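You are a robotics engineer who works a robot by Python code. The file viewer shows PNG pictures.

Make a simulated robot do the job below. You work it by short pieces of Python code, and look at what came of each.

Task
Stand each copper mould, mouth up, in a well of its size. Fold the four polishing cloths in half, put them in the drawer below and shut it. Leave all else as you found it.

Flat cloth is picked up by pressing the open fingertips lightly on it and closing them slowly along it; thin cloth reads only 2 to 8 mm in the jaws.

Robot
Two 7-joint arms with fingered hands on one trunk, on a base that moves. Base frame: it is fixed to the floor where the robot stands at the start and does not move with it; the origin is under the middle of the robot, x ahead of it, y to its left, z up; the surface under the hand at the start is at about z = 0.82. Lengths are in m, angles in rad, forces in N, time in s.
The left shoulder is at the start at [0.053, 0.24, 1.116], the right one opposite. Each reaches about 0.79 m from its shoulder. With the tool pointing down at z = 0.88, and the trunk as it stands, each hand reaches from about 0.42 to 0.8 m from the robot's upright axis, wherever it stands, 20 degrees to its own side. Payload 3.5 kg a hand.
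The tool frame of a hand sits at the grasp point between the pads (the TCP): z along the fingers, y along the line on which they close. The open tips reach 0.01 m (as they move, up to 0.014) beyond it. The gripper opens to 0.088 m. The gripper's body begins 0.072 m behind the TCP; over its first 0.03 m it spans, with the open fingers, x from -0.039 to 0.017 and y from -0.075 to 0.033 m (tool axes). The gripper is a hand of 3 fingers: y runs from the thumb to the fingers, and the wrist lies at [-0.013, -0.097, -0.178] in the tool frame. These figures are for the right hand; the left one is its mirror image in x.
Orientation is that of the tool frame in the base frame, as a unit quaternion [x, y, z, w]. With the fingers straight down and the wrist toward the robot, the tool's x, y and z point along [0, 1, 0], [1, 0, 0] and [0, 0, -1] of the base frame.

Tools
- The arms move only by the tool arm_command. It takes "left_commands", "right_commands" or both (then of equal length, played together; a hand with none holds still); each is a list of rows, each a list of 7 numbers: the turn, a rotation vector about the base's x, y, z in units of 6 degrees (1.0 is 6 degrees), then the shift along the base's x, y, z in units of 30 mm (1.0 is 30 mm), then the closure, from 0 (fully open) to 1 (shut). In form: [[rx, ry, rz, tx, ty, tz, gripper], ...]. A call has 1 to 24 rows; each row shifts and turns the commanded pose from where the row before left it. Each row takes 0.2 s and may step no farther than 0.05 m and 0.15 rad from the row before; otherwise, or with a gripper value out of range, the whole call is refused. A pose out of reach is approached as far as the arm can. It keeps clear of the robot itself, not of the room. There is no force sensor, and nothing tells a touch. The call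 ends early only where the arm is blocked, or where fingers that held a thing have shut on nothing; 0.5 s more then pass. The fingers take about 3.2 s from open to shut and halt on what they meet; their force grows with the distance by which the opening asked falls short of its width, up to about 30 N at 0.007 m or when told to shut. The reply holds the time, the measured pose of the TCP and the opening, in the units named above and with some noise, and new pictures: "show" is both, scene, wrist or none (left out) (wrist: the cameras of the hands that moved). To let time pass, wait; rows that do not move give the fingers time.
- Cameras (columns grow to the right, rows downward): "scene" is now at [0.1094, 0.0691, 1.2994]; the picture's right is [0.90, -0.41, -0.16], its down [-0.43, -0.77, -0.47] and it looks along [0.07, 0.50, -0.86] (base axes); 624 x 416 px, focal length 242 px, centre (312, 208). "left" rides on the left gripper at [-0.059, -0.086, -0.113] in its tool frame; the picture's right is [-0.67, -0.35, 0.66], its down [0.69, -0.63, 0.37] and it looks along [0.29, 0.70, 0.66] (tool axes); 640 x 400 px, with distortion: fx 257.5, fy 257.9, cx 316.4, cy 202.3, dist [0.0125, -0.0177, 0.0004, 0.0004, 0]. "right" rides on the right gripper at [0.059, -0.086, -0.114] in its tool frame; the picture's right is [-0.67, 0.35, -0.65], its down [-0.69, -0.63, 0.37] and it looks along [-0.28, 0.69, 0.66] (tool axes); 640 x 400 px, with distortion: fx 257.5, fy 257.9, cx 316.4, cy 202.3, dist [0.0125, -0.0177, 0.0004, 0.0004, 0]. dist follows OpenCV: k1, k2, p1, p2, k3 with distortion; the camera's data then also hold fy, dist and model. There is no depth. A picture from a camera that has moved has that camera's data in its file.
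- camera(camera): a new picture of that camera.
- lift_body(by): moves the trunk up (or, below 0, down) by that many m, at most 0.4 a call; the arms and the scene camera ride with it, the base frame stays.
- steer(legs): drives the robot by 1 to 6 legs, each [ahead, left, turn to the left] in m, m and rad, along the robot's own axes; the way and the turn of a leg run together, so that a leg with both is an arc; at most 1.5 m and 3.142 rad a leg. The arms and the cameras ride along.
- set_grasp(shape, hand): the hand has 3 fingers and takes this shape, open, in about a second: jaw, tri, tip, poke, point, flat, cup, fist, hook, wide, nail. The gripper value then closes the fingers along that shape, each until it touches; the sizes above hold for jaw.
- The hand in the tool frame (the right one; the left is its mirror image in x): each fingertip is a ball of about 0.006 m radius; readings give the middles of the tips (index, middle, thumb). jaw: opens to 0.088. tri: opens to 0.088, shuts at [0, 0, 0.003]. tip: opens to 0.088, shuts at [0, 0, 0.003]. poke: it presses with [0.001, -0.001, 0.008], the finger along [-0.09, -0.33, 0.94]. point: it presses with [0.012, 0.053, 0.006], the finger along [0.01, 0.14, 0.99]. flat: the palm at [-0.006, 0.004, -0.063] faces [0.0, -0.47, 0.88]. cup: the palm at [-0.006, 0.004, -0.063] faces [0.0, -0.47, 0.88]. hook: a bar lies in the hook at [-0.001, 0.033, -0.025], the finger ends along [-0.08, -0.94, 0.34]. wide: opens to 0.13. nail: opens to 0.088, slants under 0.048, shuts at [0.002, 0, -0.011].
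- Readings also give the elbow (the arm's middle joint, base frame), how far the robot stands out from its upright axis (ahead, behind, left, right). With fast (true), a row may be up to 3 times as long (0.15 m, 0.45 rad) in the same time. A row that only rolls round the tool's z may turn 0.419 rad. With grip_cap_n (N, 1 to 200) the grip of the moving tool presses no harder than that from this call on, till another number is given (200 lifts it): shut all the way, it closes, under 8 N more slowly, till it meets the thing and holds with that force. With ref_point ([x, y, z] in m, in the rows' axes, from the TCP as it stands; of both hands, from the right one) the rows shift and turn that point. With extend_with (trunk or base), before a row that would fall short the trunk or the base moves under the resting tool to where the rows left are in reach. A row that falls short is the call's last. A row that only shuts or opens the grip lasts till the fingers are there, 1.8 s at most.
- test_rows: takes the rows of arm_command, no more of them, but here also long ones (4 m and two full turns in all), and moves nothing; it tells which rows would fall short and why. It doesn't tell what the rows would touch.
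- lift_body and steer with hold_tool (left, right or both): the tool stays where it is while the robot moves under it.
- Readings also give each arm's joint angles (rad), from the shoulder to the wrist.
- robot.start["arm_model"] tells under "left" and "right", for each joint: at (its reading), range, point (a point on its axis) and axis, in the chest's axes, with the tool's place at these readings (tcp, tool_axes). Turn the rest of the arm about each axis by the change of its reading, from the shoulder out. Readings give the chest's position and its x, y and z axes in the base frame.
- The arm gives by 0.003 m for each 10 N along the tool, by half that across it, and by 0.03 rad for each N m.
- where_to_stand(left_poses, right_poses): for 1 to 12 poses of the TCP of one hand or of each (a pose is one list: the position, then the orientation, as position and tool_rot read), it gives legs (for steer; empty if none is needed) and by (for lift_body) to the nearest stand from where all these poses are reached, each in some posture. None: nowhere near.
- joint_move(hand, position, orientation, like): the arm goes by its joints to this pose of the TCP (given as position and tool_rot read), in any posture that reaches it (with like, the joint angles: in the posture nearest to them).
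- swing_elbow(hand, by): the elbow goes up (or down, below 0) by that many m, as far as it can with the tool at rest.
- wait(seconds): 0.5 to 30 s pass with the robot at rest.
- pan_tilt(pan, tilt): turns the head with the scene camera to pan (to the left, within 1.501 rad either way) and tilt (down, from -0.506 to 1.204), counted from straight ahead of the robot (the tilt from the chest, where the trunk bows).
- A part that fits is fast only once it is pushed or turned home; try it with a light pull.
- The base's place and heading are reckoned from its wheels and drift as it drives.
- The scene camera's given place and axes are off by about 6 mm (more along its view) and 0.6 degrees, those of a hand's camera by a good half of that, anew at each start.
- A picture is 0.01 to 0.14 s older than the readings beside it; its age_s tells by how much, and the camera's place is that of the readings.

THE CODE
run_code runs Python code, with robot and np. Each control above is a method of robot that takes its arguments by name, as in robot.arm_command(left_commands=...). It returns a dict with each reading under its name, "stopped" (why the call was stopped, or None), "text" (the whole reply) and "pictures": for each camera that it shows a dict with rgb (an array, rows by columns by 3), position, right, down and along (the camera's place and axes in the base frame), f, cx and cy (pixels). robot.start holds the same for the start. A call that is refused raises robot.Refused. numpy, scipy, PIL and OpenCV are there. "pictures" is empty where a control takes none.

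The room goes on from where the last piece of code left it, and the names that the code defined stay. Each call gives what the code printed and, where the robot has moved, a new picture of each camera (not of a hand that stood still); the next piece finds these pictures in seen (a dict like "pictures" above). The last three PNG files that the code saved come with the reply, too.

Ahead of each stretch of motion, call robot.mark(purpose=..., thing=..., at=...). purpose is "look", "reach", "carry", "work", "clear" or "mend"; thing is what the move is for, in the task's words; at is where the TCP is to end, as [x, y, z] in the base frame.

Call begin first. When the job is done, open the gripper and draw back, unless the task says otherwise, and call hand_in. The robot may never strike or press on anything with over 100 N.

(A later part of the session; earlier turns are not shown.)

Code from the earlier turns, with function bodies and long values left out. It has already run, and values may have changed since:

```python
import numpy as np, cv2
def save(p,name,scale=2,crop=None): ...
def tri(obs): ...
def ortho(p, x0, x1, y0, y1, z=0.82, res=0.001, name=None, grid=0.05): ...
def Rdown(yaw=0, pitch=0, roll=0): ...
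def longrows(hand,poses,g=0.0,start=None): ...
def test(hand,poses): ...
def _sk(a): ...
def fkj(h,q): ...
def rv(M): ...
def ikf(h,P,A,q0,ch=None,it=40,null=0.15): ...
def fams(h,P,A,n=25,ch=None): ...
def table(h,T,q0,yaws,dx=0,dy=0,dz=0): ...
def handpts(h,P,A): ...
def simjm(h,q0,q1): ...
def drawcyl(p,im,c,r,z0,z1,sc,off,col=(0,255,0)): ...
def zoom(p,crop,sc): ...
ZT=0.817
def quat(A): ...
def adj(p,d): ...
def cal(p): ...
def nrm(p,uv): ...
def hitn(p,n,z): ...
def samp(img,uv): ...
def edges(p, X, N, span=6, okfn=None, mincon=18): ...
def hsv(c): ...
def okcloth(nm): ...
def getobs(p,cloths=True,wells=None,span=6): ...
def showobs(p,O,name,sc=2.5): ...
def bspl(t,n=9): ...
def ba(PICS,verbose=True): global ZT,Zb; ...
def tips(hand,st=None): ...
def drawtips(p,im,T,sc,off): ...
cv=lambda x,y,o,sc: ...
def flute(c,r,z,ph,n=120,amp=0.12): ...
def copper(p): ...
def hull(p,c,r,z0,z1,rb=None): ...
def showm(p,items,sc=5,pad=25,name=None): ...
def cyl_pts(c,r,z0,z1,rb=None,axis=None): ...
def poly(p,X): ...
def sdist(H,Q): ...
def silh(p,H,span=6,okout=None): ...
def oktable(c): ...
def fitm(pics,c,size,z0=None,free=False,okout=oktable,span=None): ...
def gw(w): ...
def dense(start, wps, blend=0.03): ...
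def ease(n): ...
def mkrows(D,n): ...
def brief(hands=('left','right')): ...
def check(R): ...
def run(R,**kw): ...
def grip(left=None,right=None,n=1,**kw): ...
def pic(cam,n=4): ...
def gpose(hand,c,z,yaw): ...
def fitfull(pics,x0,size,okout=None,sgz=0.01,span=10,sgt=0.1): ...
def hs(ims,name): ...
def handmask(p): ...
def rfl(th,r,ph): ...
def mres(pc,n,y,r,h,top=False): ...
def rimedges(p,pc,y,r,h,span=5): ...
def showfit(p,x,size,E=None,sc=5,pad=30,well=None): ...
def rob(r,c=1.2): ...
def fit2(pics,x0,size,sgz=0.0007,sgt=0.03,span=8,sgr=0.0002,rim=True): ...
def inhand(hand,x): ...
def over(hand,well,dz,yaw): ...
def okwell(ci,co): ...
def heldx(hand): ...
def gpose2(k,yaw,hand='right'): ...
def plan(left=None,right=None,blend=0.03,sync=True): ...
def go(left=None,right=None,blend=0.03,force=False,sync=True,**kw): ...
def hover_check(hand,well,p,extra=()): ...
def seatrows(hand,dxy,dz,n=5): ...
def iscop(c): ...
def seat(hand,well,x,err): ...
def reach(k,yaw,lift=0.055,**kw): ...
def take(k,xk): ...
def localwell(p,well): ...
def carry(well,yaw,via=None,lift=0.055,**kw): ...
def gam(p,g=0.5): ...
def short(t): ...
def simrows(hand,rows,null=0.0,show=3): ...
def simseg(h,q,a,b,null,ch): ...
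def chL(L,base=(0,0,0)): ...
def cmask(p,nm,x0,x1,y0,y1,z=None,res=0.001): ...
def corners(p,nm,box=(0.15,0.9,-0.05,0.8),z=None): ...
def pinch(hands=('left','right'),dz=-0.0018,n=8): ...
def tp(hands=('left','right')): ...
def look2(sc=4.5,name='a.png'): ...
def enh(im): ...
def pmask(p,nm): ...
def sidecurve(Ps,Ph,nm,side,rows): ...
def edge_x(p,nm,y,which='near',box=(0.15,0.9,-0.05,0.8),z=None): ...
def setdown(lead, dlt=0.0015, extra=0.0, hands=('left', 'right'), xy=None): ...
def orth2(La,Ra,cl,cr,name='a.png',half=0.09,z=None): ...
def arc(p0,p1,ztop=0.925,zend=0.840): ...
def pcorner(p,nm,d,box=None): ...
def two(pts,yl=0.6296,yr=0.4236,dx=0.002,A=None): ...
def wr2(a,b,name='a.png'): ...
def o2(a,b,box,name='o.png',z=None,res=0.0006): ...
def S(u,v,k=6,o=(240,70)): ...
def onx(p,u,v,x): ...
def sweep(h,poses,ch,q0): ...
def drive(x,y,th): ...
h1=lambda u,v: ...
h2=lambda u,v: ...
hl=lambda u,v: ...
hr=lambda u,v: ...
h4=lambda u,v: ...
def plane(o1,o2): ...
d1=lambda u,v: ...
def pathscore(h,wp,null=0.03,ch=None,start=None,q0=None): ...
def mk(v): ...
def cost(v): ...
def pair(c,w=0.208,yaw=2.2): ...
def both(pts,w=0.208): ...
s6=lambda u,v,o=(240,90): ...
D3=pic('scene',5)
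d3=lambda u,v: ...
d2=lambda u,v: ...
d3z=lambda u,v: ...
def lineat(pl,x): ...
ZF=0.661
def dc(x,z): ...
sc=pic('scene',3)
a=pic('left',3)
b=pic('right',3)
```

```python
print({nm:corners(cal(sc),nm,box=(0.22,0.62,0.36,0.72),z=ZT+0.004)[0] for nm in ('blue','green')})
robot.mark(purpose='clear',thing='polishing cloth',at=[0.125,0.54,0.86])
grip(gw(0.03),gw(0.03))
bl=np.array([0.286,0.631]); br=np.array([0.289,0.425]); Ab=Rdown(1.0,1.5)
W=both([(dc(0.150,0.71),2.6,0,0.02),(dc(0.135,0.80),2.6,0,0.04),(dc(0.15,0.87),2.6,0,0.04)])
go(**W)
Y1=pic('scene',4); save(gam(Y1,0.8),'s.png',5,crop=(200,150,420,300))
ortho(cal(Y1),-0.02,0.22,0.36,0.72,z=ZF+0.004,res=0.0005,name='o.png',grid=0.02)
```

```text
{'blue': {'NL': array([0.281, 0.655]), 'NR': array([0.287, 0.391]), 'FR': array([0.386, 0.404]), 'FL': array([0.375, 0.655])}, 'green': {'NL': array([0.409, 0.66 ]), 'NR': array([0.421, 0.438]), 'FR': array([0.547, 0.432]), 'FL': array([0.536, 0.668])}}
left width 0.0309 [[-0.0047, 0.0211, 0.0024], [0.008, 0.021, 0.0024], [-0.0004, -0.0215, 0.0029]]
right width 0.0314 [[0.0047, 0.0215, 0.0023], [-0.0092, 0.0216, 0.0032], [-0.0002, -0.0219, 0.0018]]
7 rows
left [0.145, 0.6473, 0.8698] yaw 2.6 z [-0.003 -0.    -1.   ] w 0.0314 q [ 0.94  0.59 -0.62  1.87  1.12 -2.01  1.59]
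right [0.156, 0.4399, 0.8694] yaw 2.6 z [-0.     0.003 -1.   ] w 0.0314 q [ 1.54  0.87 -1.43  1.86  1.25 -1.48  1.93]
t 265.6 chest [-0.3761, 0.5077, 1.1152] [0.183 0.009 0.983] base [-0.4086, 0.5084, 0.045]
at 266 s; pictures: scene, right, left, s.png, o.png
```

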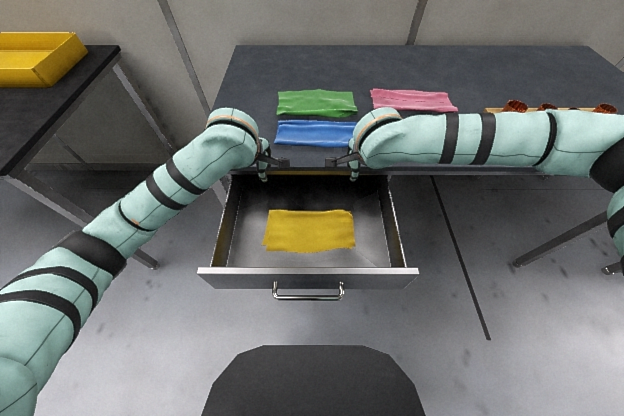

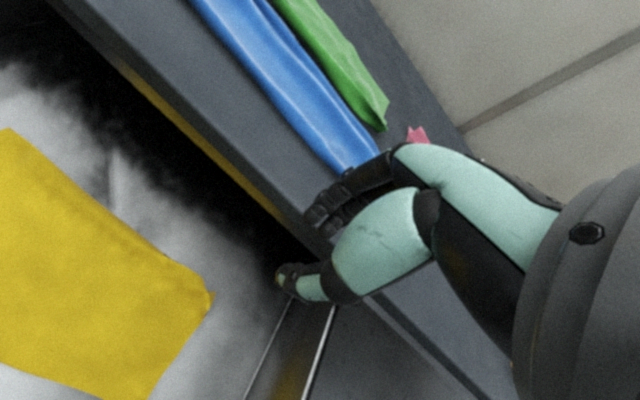

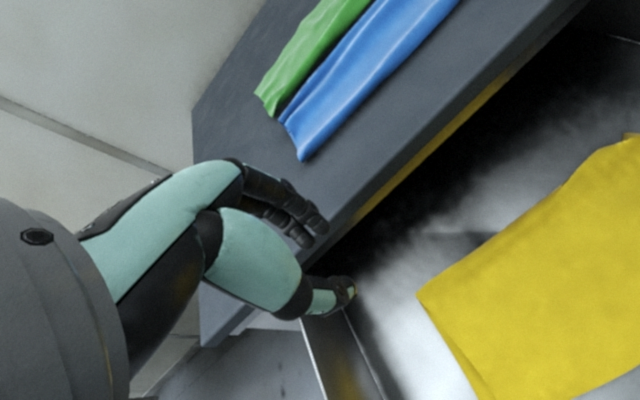

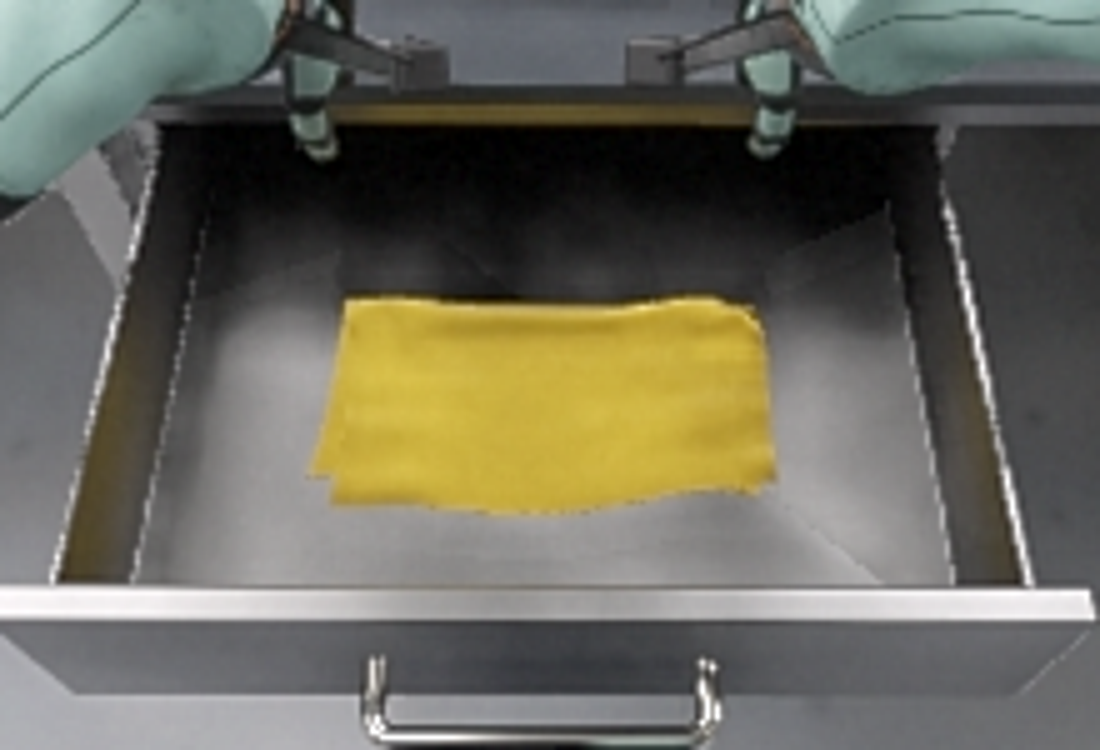

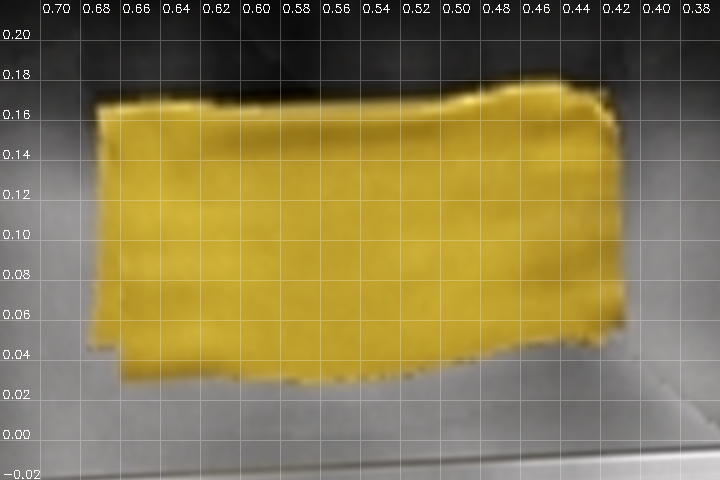

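```python
robot.mark(purpose='reach',thing='polishing cloth',at=[0.288,0.528,0.831])
go(left=[((0.262,0.634,0.878),Ab,gw(0.04),None),((*bl,0.852),Ab,None,0.02)],right=[((0.267,0.427,0.878),Ab,gw(0.04),None),((*br,0.852),Ab,None,0.02)],blend=0.02)
tp(); a=pic('left',4); b=pic('right',4); orth2(a,b,bl,br,name='o.png',z=ZT+0.005,half=0.07); wr2(a,b)
```

```text
6 rows
left [0.2861, 0.6305, 0.8516] yaw 1.3 z [ 0.027  0.002 -1.   ] w 0.0395 q [ 1.23  0.4  -0.67  1.11  0.91 -1.46  1.13]
right [0.289, 0.424, 0.8518] yaw 1.1 z [ 0.024  0.004 -1.   ] w 0.0398 q [ 1.53  0.67 -1.4   1.2   1.25 -1.15  1.44]
t 267.3 chest [-0.3753, 0.5074, 1.1149] [0.184 0.008 0.983] base [-0.4086, 0.5084, 0.045]
left z 0.8516 w 0.0395 [[-0.0051, 0.0259, 0.003], [0.0085, 0.026, 0.0025], [-0.0003, -0.0259, 0.0029]] [0.8433 0.8438 0.842 ]
right z 0.8518 w 0.0398 [[0.0051, 0.0264, 0.0027], [-0.0088, 0.0252, 0.0034], [0.0004, -0.0269, 0.0029]] [0.8438 0.843  0.8423]
at 267 s; pictures: scene, right, left, o.png, a.png
```

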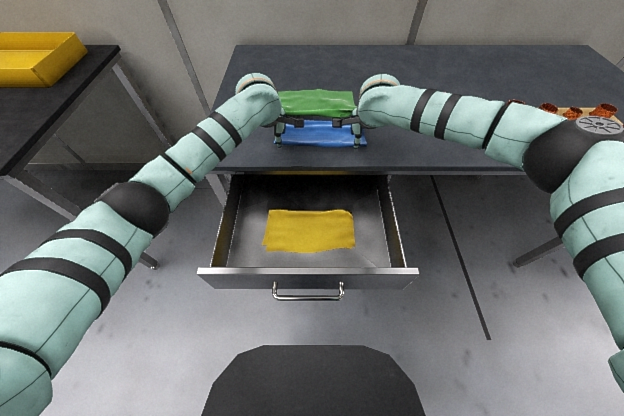

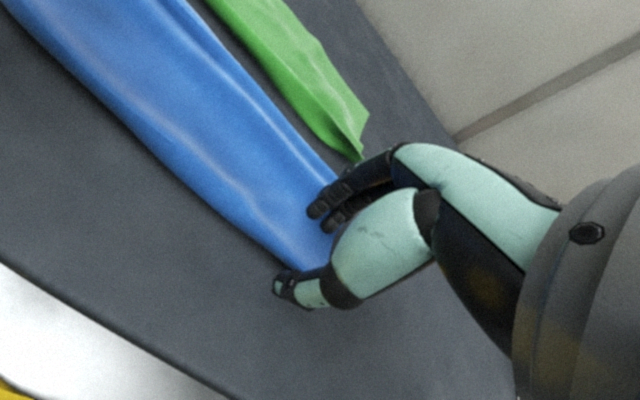

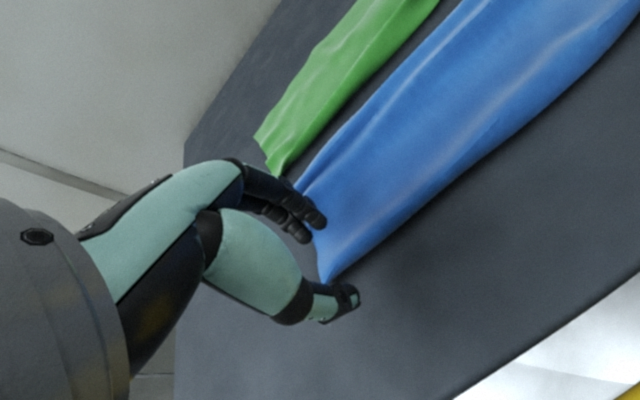

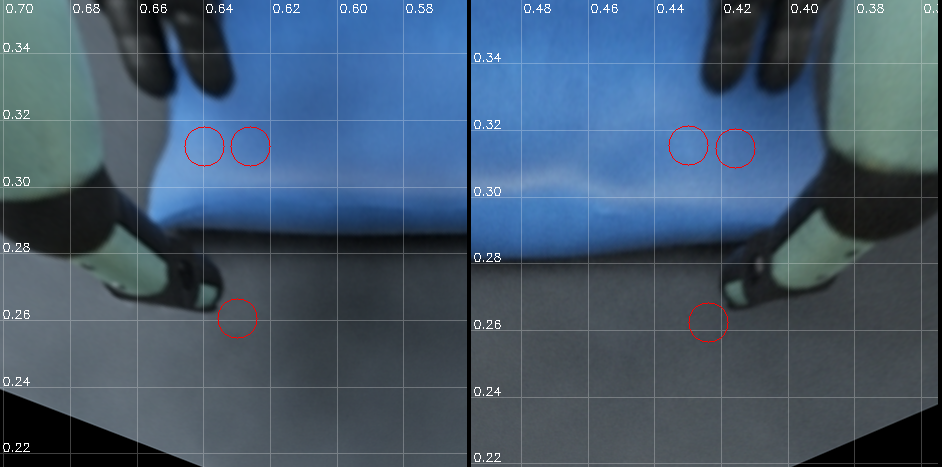

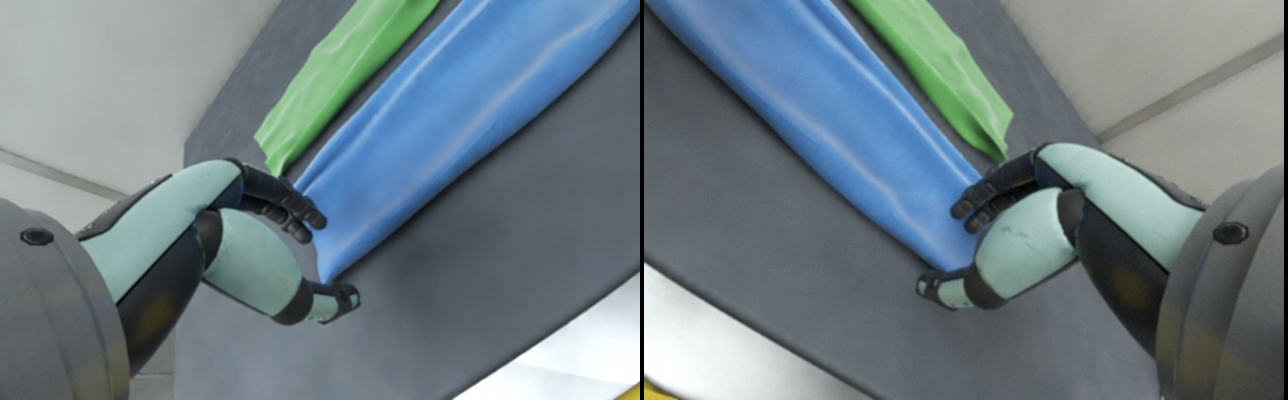

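```python
bl=np.array([0.293,0.625]); br=np.array([0.292,0.418]); Ab=Rdown(0.5,1.5)
go(left=[((*bl,0.843),Ab,None,0.012),((*bl,0.8313),None,None,0.006)],right=[((*br,0.843),Ab,None,0.012),((*br,0.8311),None,None,0.006)],blend=0.004); tp()
grip(gw(0.013),gw(0.013)); tp(); a,b=look2()
```

```text
4 rows
left [0.2936, 0.6246, 0.832] yaw 0.3 z [ 0.031  0.003 -1.   ] w 0.0396 q [ 1.23  0.37 -0.7   1.02  0.87 -1.36  1.08]
right [0.2918, 0.419, 0.8314] yaw 0.3 z [ 0.028 -0.003 -1.   ] w 0.0398 q [ 1.5   0.65 -1.41  1.16  1.21 -1.12  1.44]
t 268.3 chest [-0.3756, 0.5075, 1.115] [0.183 0.008 0.983] base [-0.4086, 0.5084, 0.045]
left z 0.832 w 0.0396 [[-0.0051, 0.0259, 0.003], [0.0085, 0.026, 0.0025], [0.0002, -0.0268, 0.0032]] [0.8238 0.8243 0.822 ]
right z 0.8314 w 0.0398 [[0.0051, 0.0264, 0.0027], [-0.0088, 0.0252, 0.0034], [0.0004, -0.0269, 0.0029]] [0.8234 0.8227 0.8217]
left width 0.0113 [[-0.01, 0.0083, 0.0019], [0.0072, 0.0088, 0.0005], [-0.0038, -0.0015, -0.0016]]
right width 0.0105 [[0.005, 0.0071, 0.0021], [-0.0095, 0.0063, 0.0005], [0.0, -0.001, -0.001]]
left z 0.8317 w 0.0113 [[-0.01, 0.0083, 0.0019], [0.0072, 0.0088, 0.0005], [-0.0038, -0.0015, -0.0016]] [0.8241 0.8255 0.8272]
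right z 0.8316 w 0.0105 [[0.005, 0.0071, 0.0021], [-0.0095, 0.0063, 0.0005], [0.0, -0.001, -0.001]] [0.8237 0.8253 0.8266]
at 270 s; pictures: scene, right, left, a.png
```

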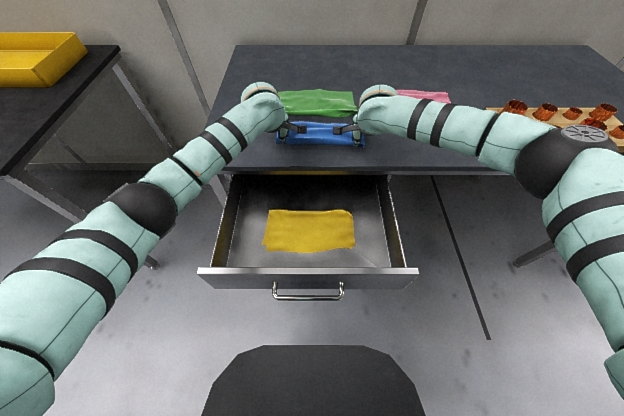

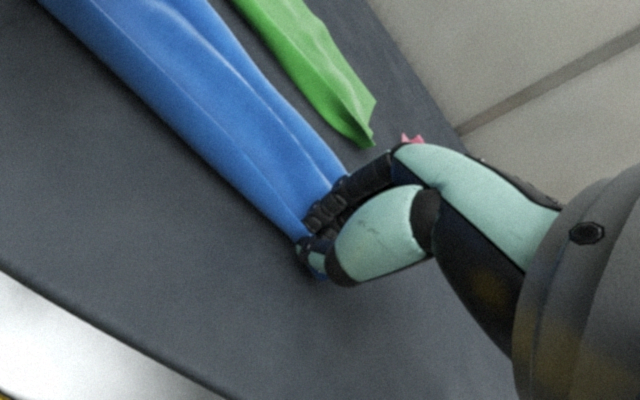

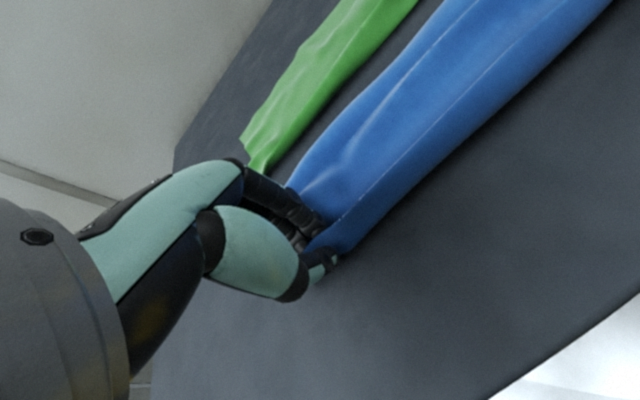

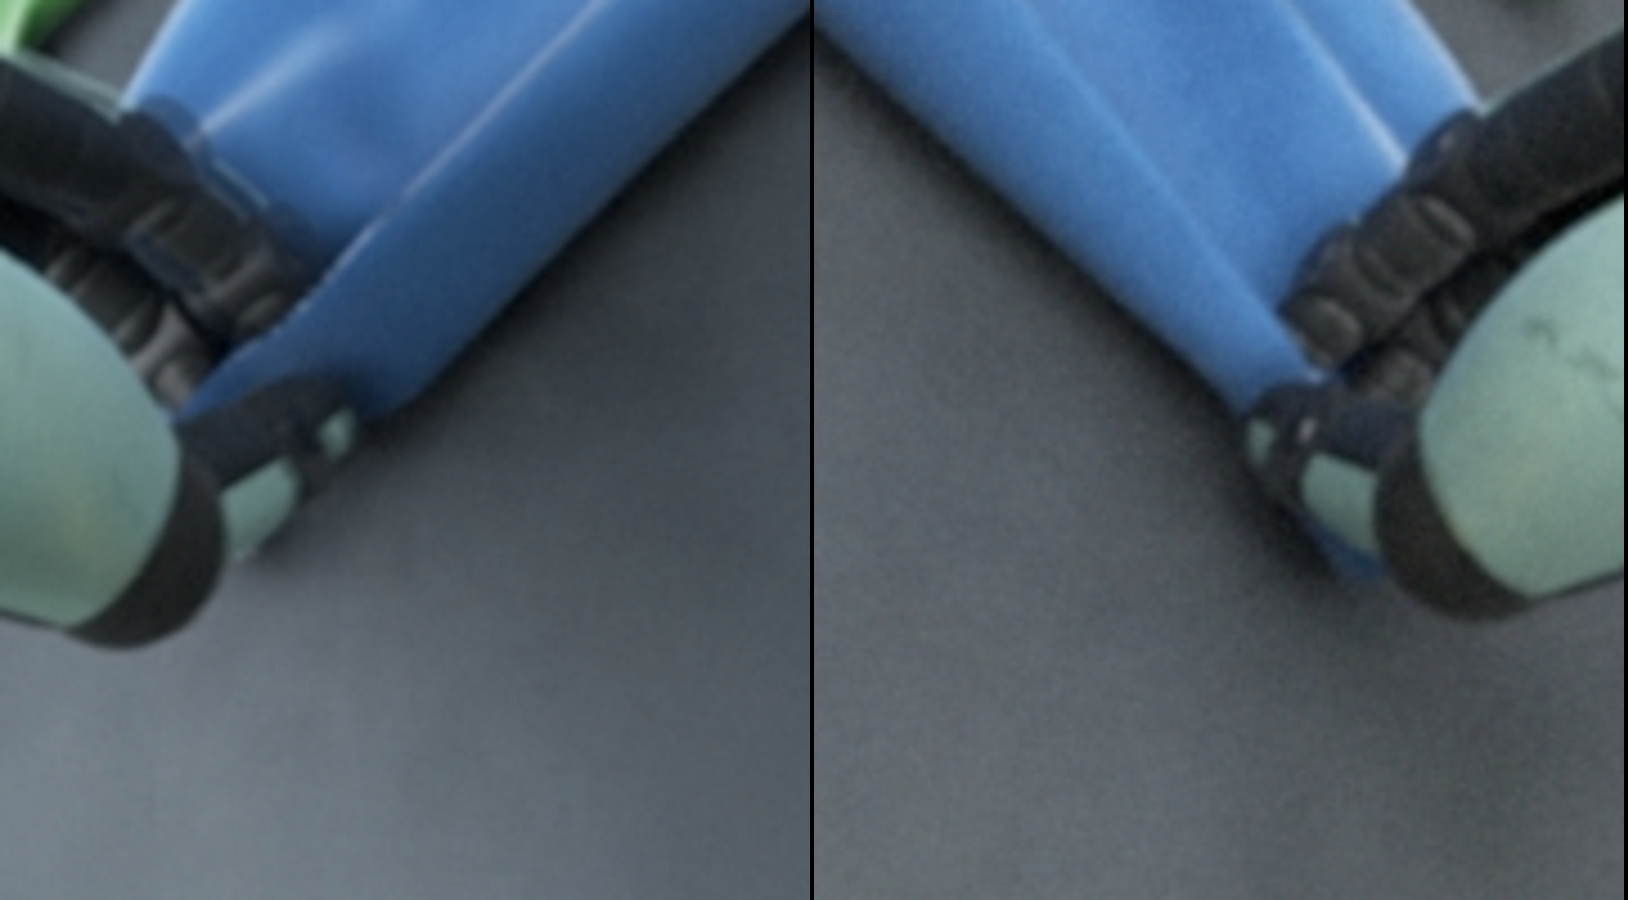

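```python
grip(1,1); tp()
robot.mark(purpose='carry',thing='polishing cloth',at=[0.15,0.543,0.69])
go(left=[((bl[0]+0.004,bl[1],0.86),Rdown(0.5),None,0.009)],right=[((br[0]+0.004,br[1],0.86),Rdown(0.5),None,0.009)]); tp(); a,b=look2()
```

```text
left width 0.0045 [[-0.0036, 0.006, 0.0028], [0.0071, 0.0048, 0.0007], [-0.0011, -0.0024, 0.0004]]
right width 0.0049 [[0.005, 0.0051, 0.0024], [-0.0081, 0.0051, 0.0004], [-0.0007, -0.0035, 0.0015]]
left z 0.8313 w 0.0045 [[-0.0036, 0.006, 0.0028], [0.0071, 0.0048, 0.0007], [-0.0011, -0.0024, 0.0004]] [0.8227 0.8248 0.8248]
right z 0.8314 w 0.0049 [[0.005, 0.0051, 0.0024], [-0.0081, 0.0051, 0.0004], [-0.0007, -0.0035, 0.0015]] [0.8231 0.8252 0.8238]
5 rows
left [0.2968, 0.6248, 0.8601] yaw 0.2 z [ 0.003 -0.008 -1.   ] w 0.0014 q [ 1.28  0.37 -0.66  1.01  0.94 -1.44  1.06]
right [0.2964, 0.4183, 0.8603] yaw 0.4 z [ 0.001  0.004 -1.   ] w 0.0013 q [ 1.54  0.66 -1.37  1.15  1.31 -1.17  1.38]
t 273.4 chest [-0.3752, 0.5074, 1.1149] [0.184 0.008 0.983] base [-0.4086, 0.5084, 0.045]
left z 0.8601 w 0.0014 [[-0.0049, 0.0053, 0.0017], [0.0108, 0.0039, 0.001], [0.0002, -0.0026, 0.0003]] [0.8525 0.853  0.8538]
right z 0.8603 w 0.0013 [[0.0051, 0.0042, 0.0017], [-0.0111, 0.0035, 0.0012], [-0.0001, -0.0037, 0.0014]] [0.8526 0.8531 0.8529]
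at 273 s; pictures: scene, right, left, a.png
```

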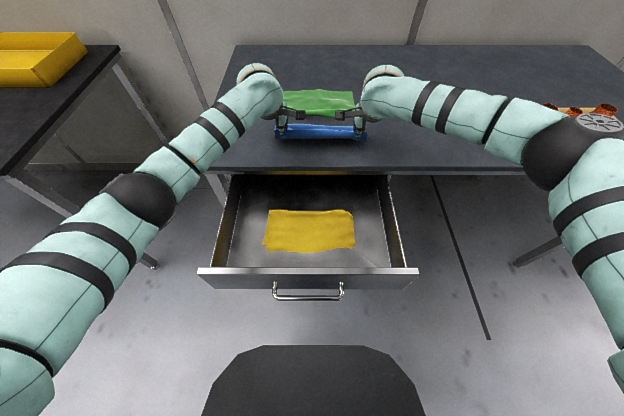

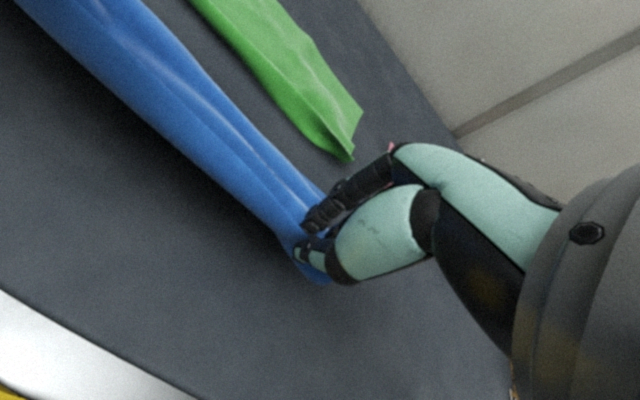

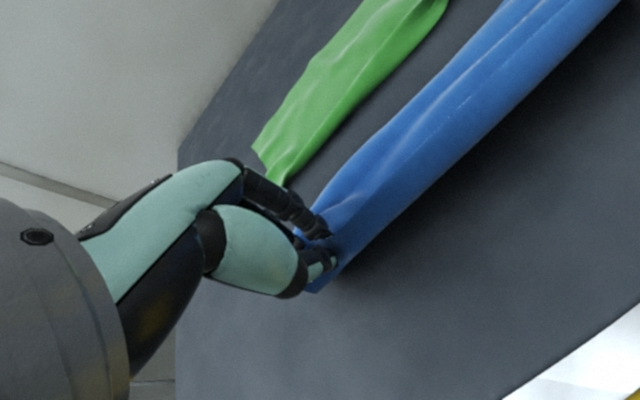

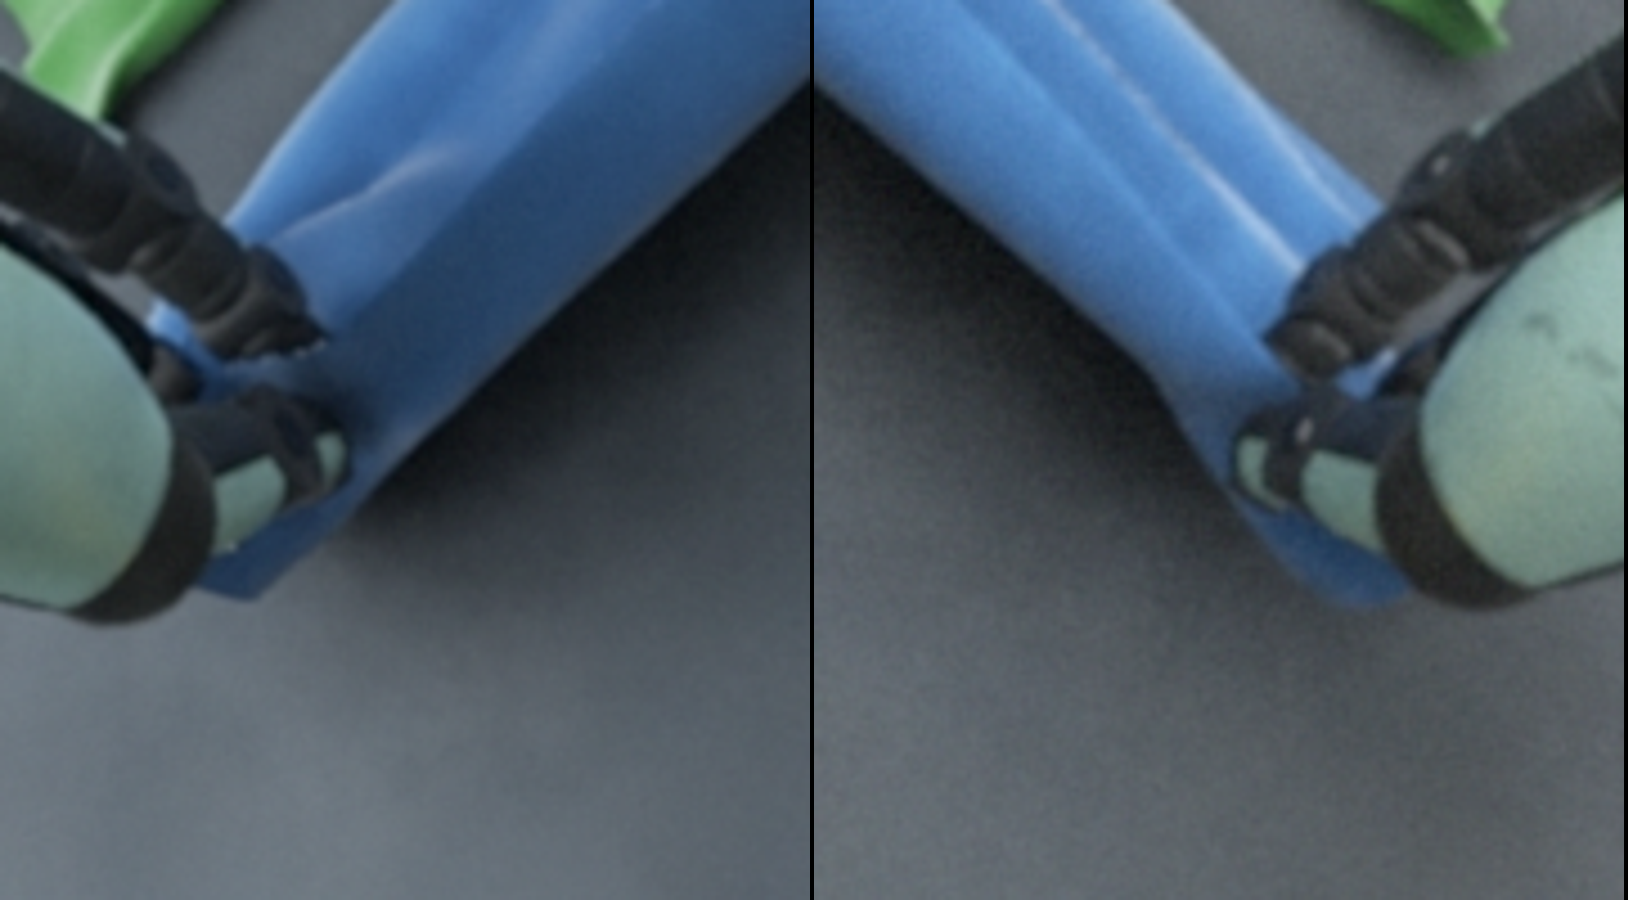

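```python
go(**both([((0.298,0.5215,0.965),0.5,0,0.025),((0.26,0.526,0.985),1.2,0,0.025),((0.15,0.538,0.98),2.6,0,0.03)],w=0.207))
sc=pic('scene',3); a=pic('left',3); b=pic('right',3); save(gam(sc,0.8),'s.png',6,crop=(240,90,400,210)); wr2(a,b)
```

```text
11 rows
left [0.1454, 0.6423, 0.9797] yaw 2.9 z [-0.004  0.001 -1.   ] w 0.0013 q [ 1.18  0.63 -0.56  1.89  1.52 -2.34  1.83]
right [0.1539, 0.4345, 0.9802] yaw 2.9 z [-0.001 -0.001 -1.   ] w 0.0 q [ 1.75  0.98 -1.36  1.9   1.56 -1.59  1.87]
t 276.2 chest [-0.3759, 0.5076, 1.1157] [0.182 0.008 0.983] base [-0.4086, 0.5084, 0.045]
at 277 s; pictures: scene, right, left, s.png, a.png
```

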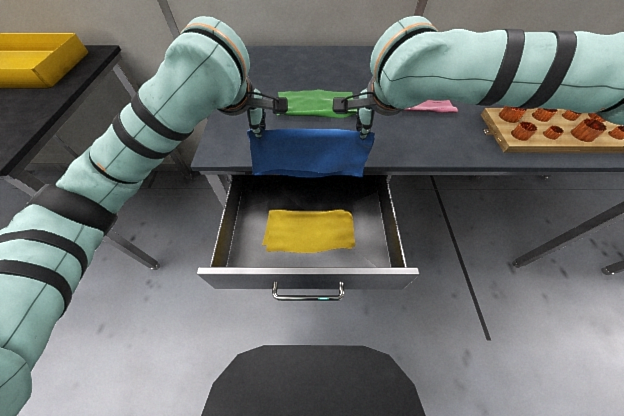

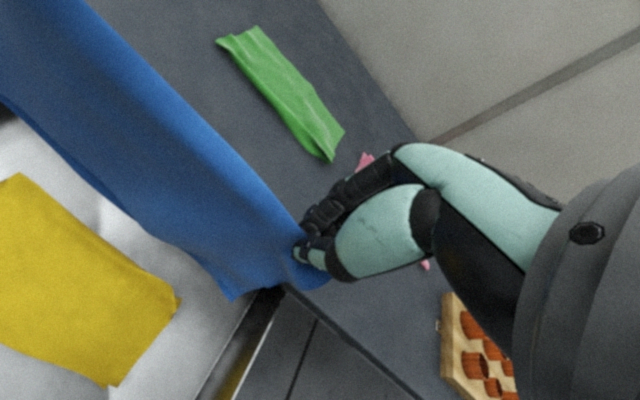

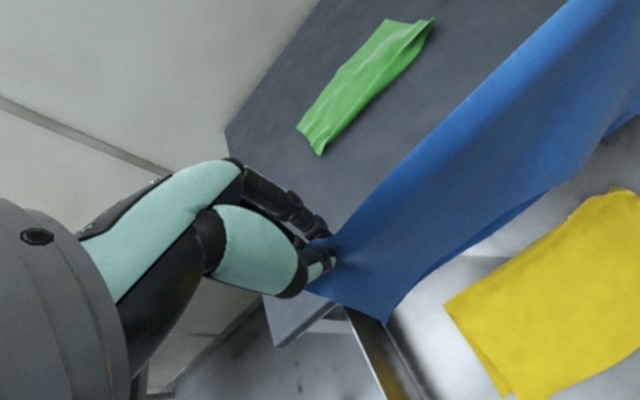

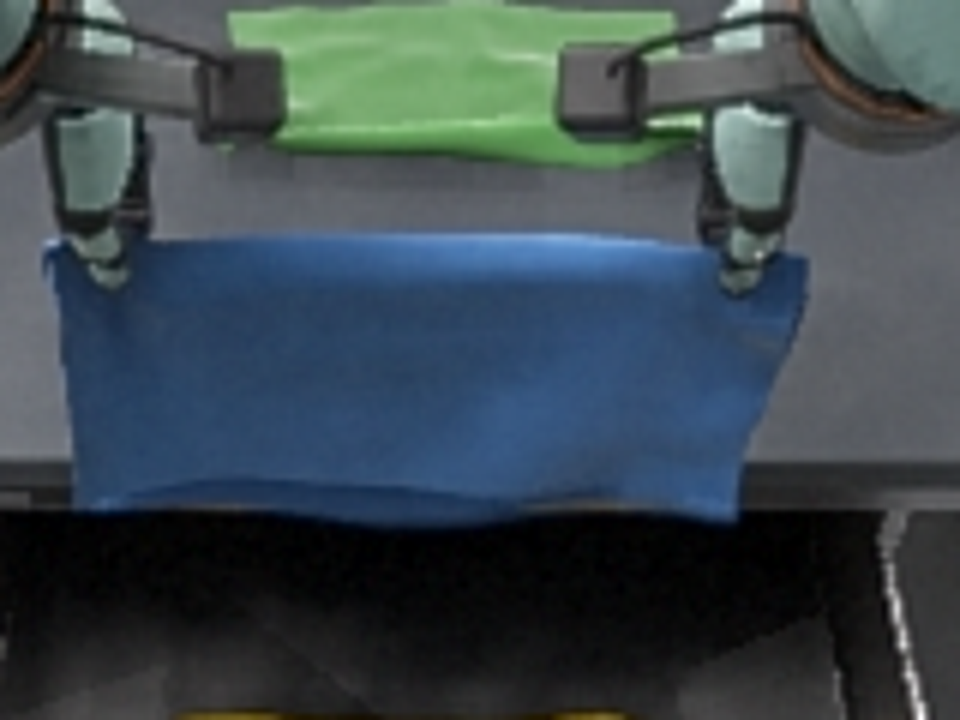

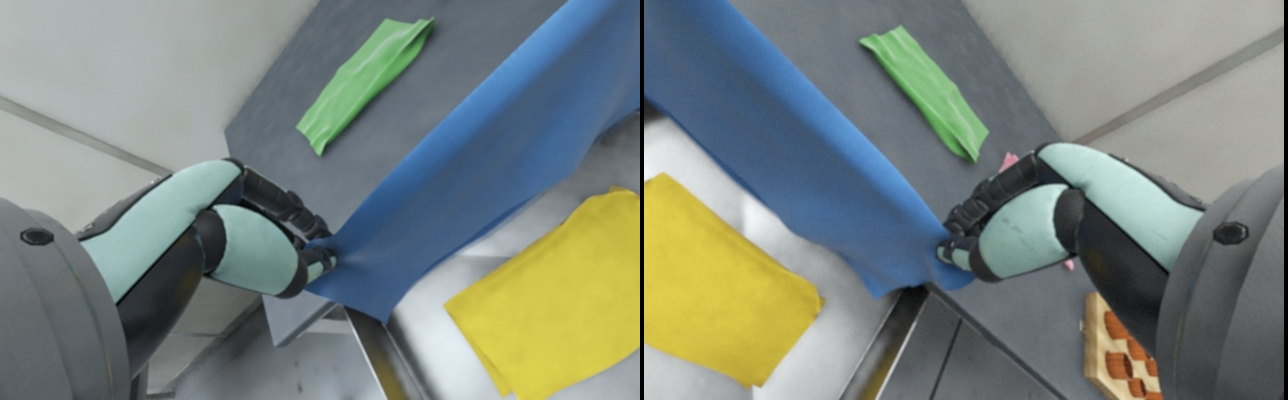

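```python
save(gam(sc,0.55),'s.png',8,crop=(240,120,385,195)); save(gam(a,0.6),'a.png',3.5,crop=(290,80,640,340)); save(gam(b,0.6),'b.png',3.5,crop=(0,70,350,330))
print('nearL',tri([s6(76,510),(cal(a),387,325)])); print('nearR',tri([s6(738,524),(cal(b),233,302)]))
for uv in ((76,510),(738,524),(300,478),(420,530),(130,500),(600,502),(430,233)): print(uv,onx(*s6(*uv),0.15).round(3))
```

```text
nearL (array([0.1249, 0.6714, 0.8787]), [array([-0.2, -0.1]), array([ 0.4, -0.2])])
nearR (array([0.1447, 0.4137, 0.8621]), [array([ 0.1, -0. ]), array([-0.4, -0.1])])
(76, 510) [0.15  0.682 0.849]
(738, 524) [0.15  0.413 0.856]
(300, 478) [0.15  0.588 0.873]
(420, 530) [0.15  0.541 0.845]
(130, 500) [0.15  0.658 0.857]
(600, 502) [0.15  0.469 0.866]
(430, 233) [0.15  0.536 0.993]
at 277 s; pictures: s.png, a.png, b.png
```

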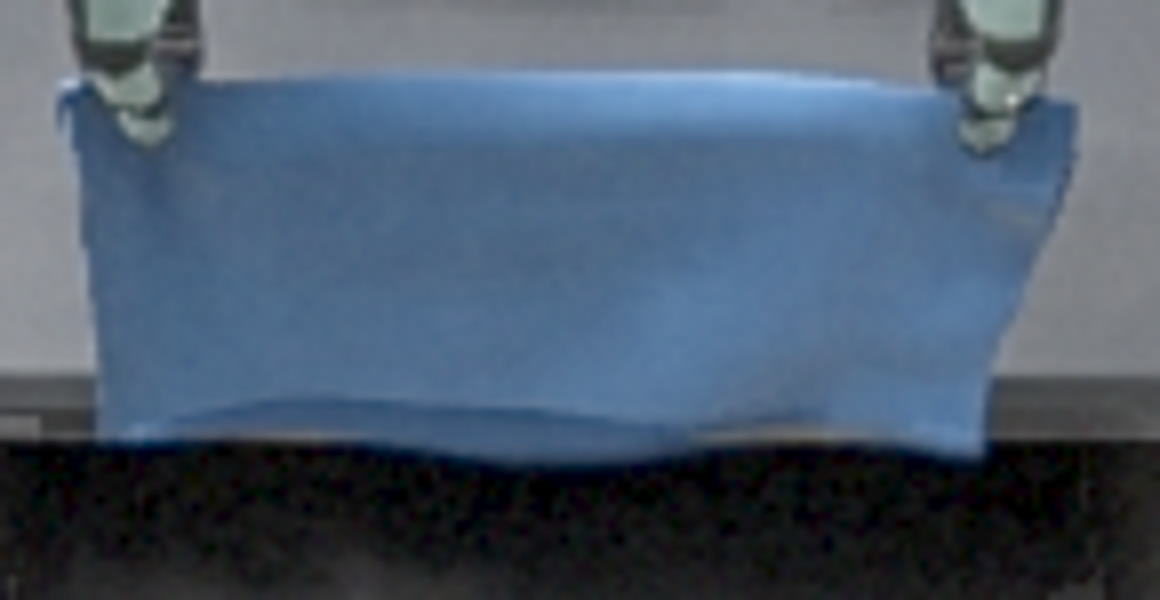

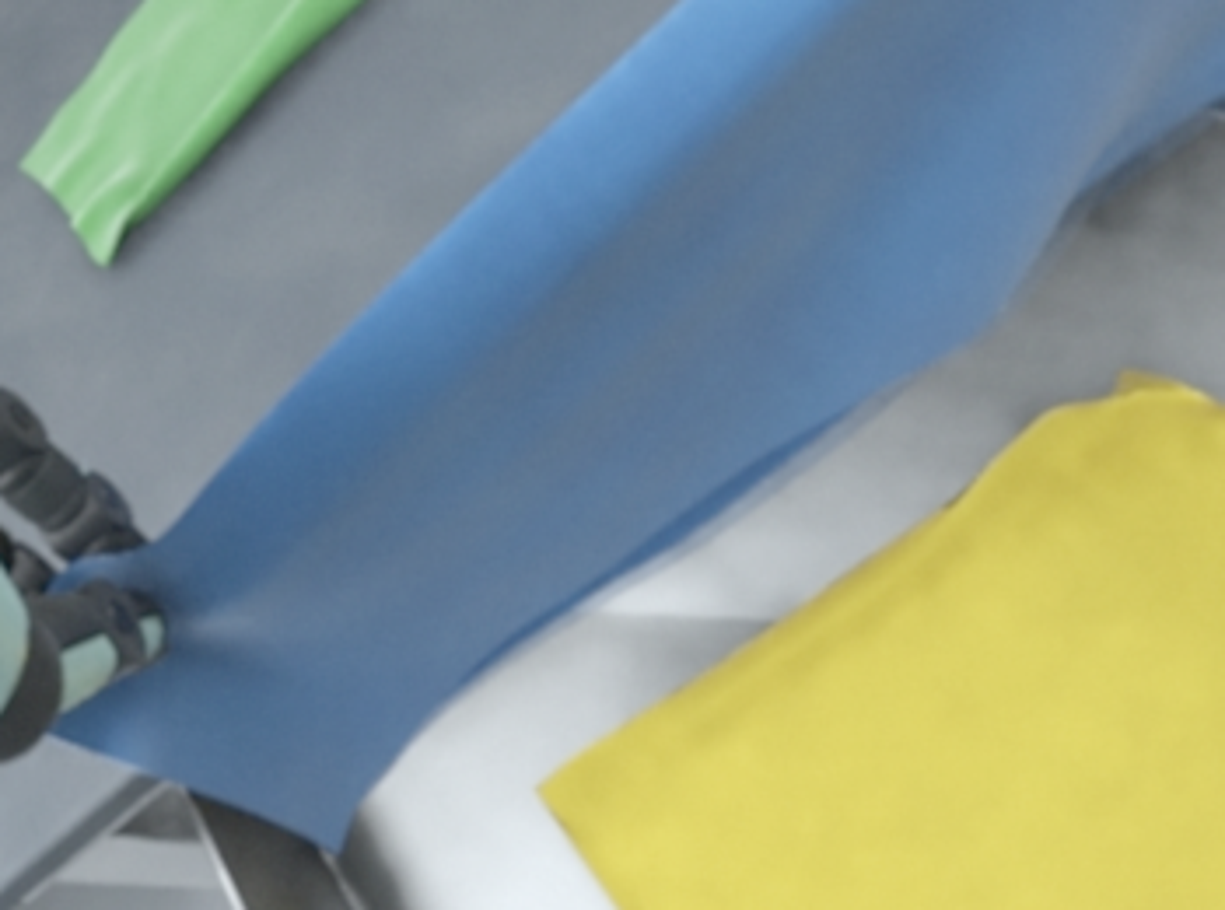

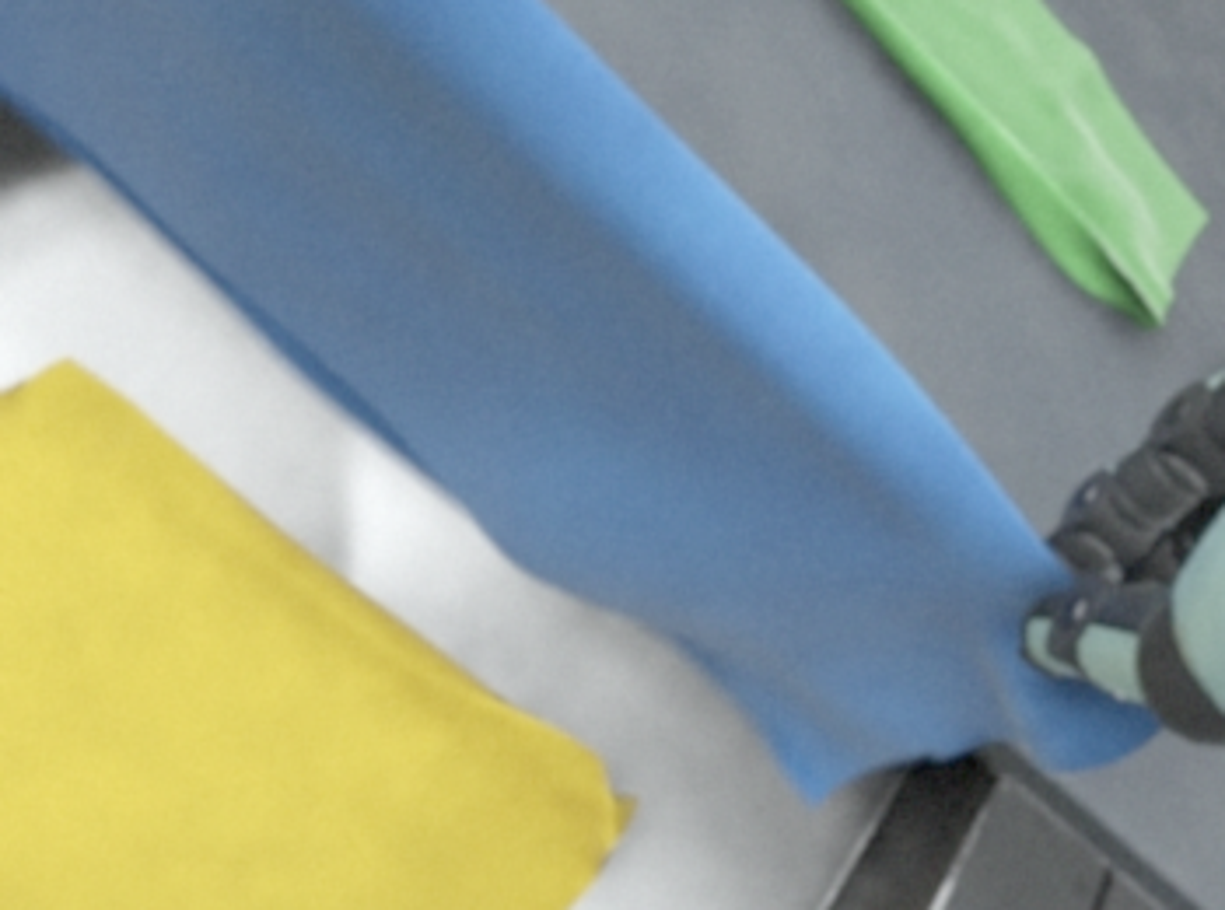

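```python
go(**both([(dc(0.045,0.905),2.6,-10,0.03),(dc(-0.005,0.835),2.6,-18,0.025),(dc(-0.006,0.797),2.6,-18,0.014),(dc(0.006,0.777),2.6,-17,0.011),(dc(0.046,0.765),2.6,-14,0.015),(dc(0.112,0.712),2.6,-6,0.02),(dc(0.147,0.688),2.6,-1,0.012)],w=0.207),blend=0.015)
tp(); sc=pic('scene',3); a=pic('left',3); b=pic('right',3); save(gam(sc,0.7),'s.png',5,crop=(200,150,420,300)); wr2(a,b)
```

```text
24 rows
left [0.1417, 0.6463, 0.6892] yaw 2.8 z [-0.021  0.004 -1.   ] w 0.0007 q [ 0.78  0.52 -0.85  1.54  0.65 -1.41  1.42]
right [0.1514, 0.4396, 0.6877] yaw 2.5 z [-0.021 -0.005 -1.   ] w 0.0 q [ 1.26  0.64 -1.57  1.52  0.83 -1.19  1.93]
t 285.0 chest [-0.3762, 0.5077, 1.115] [0.183 0.009 0.983] base [-0.4086, 0.5084, 0.045]
left z 0.6892 w 0.0007 [[-0.0052, 0.0046, 0.0029], [0.0057, 0.0043, 0.0023], [-0.001, -0.0024, 0.0012]] [0.6802 0.6808 0.682 ]
right z 0.6877 w 0.0 [[0.0044, 0.0045, 0.0024], [-0.0086, 0.0036, 0.0019], [-0.0001, -0.0037, 0.0014]] [0.6792 0.6798 0.6804]
at 285 s; pictures: scene, right, left, s.png, a.png
```

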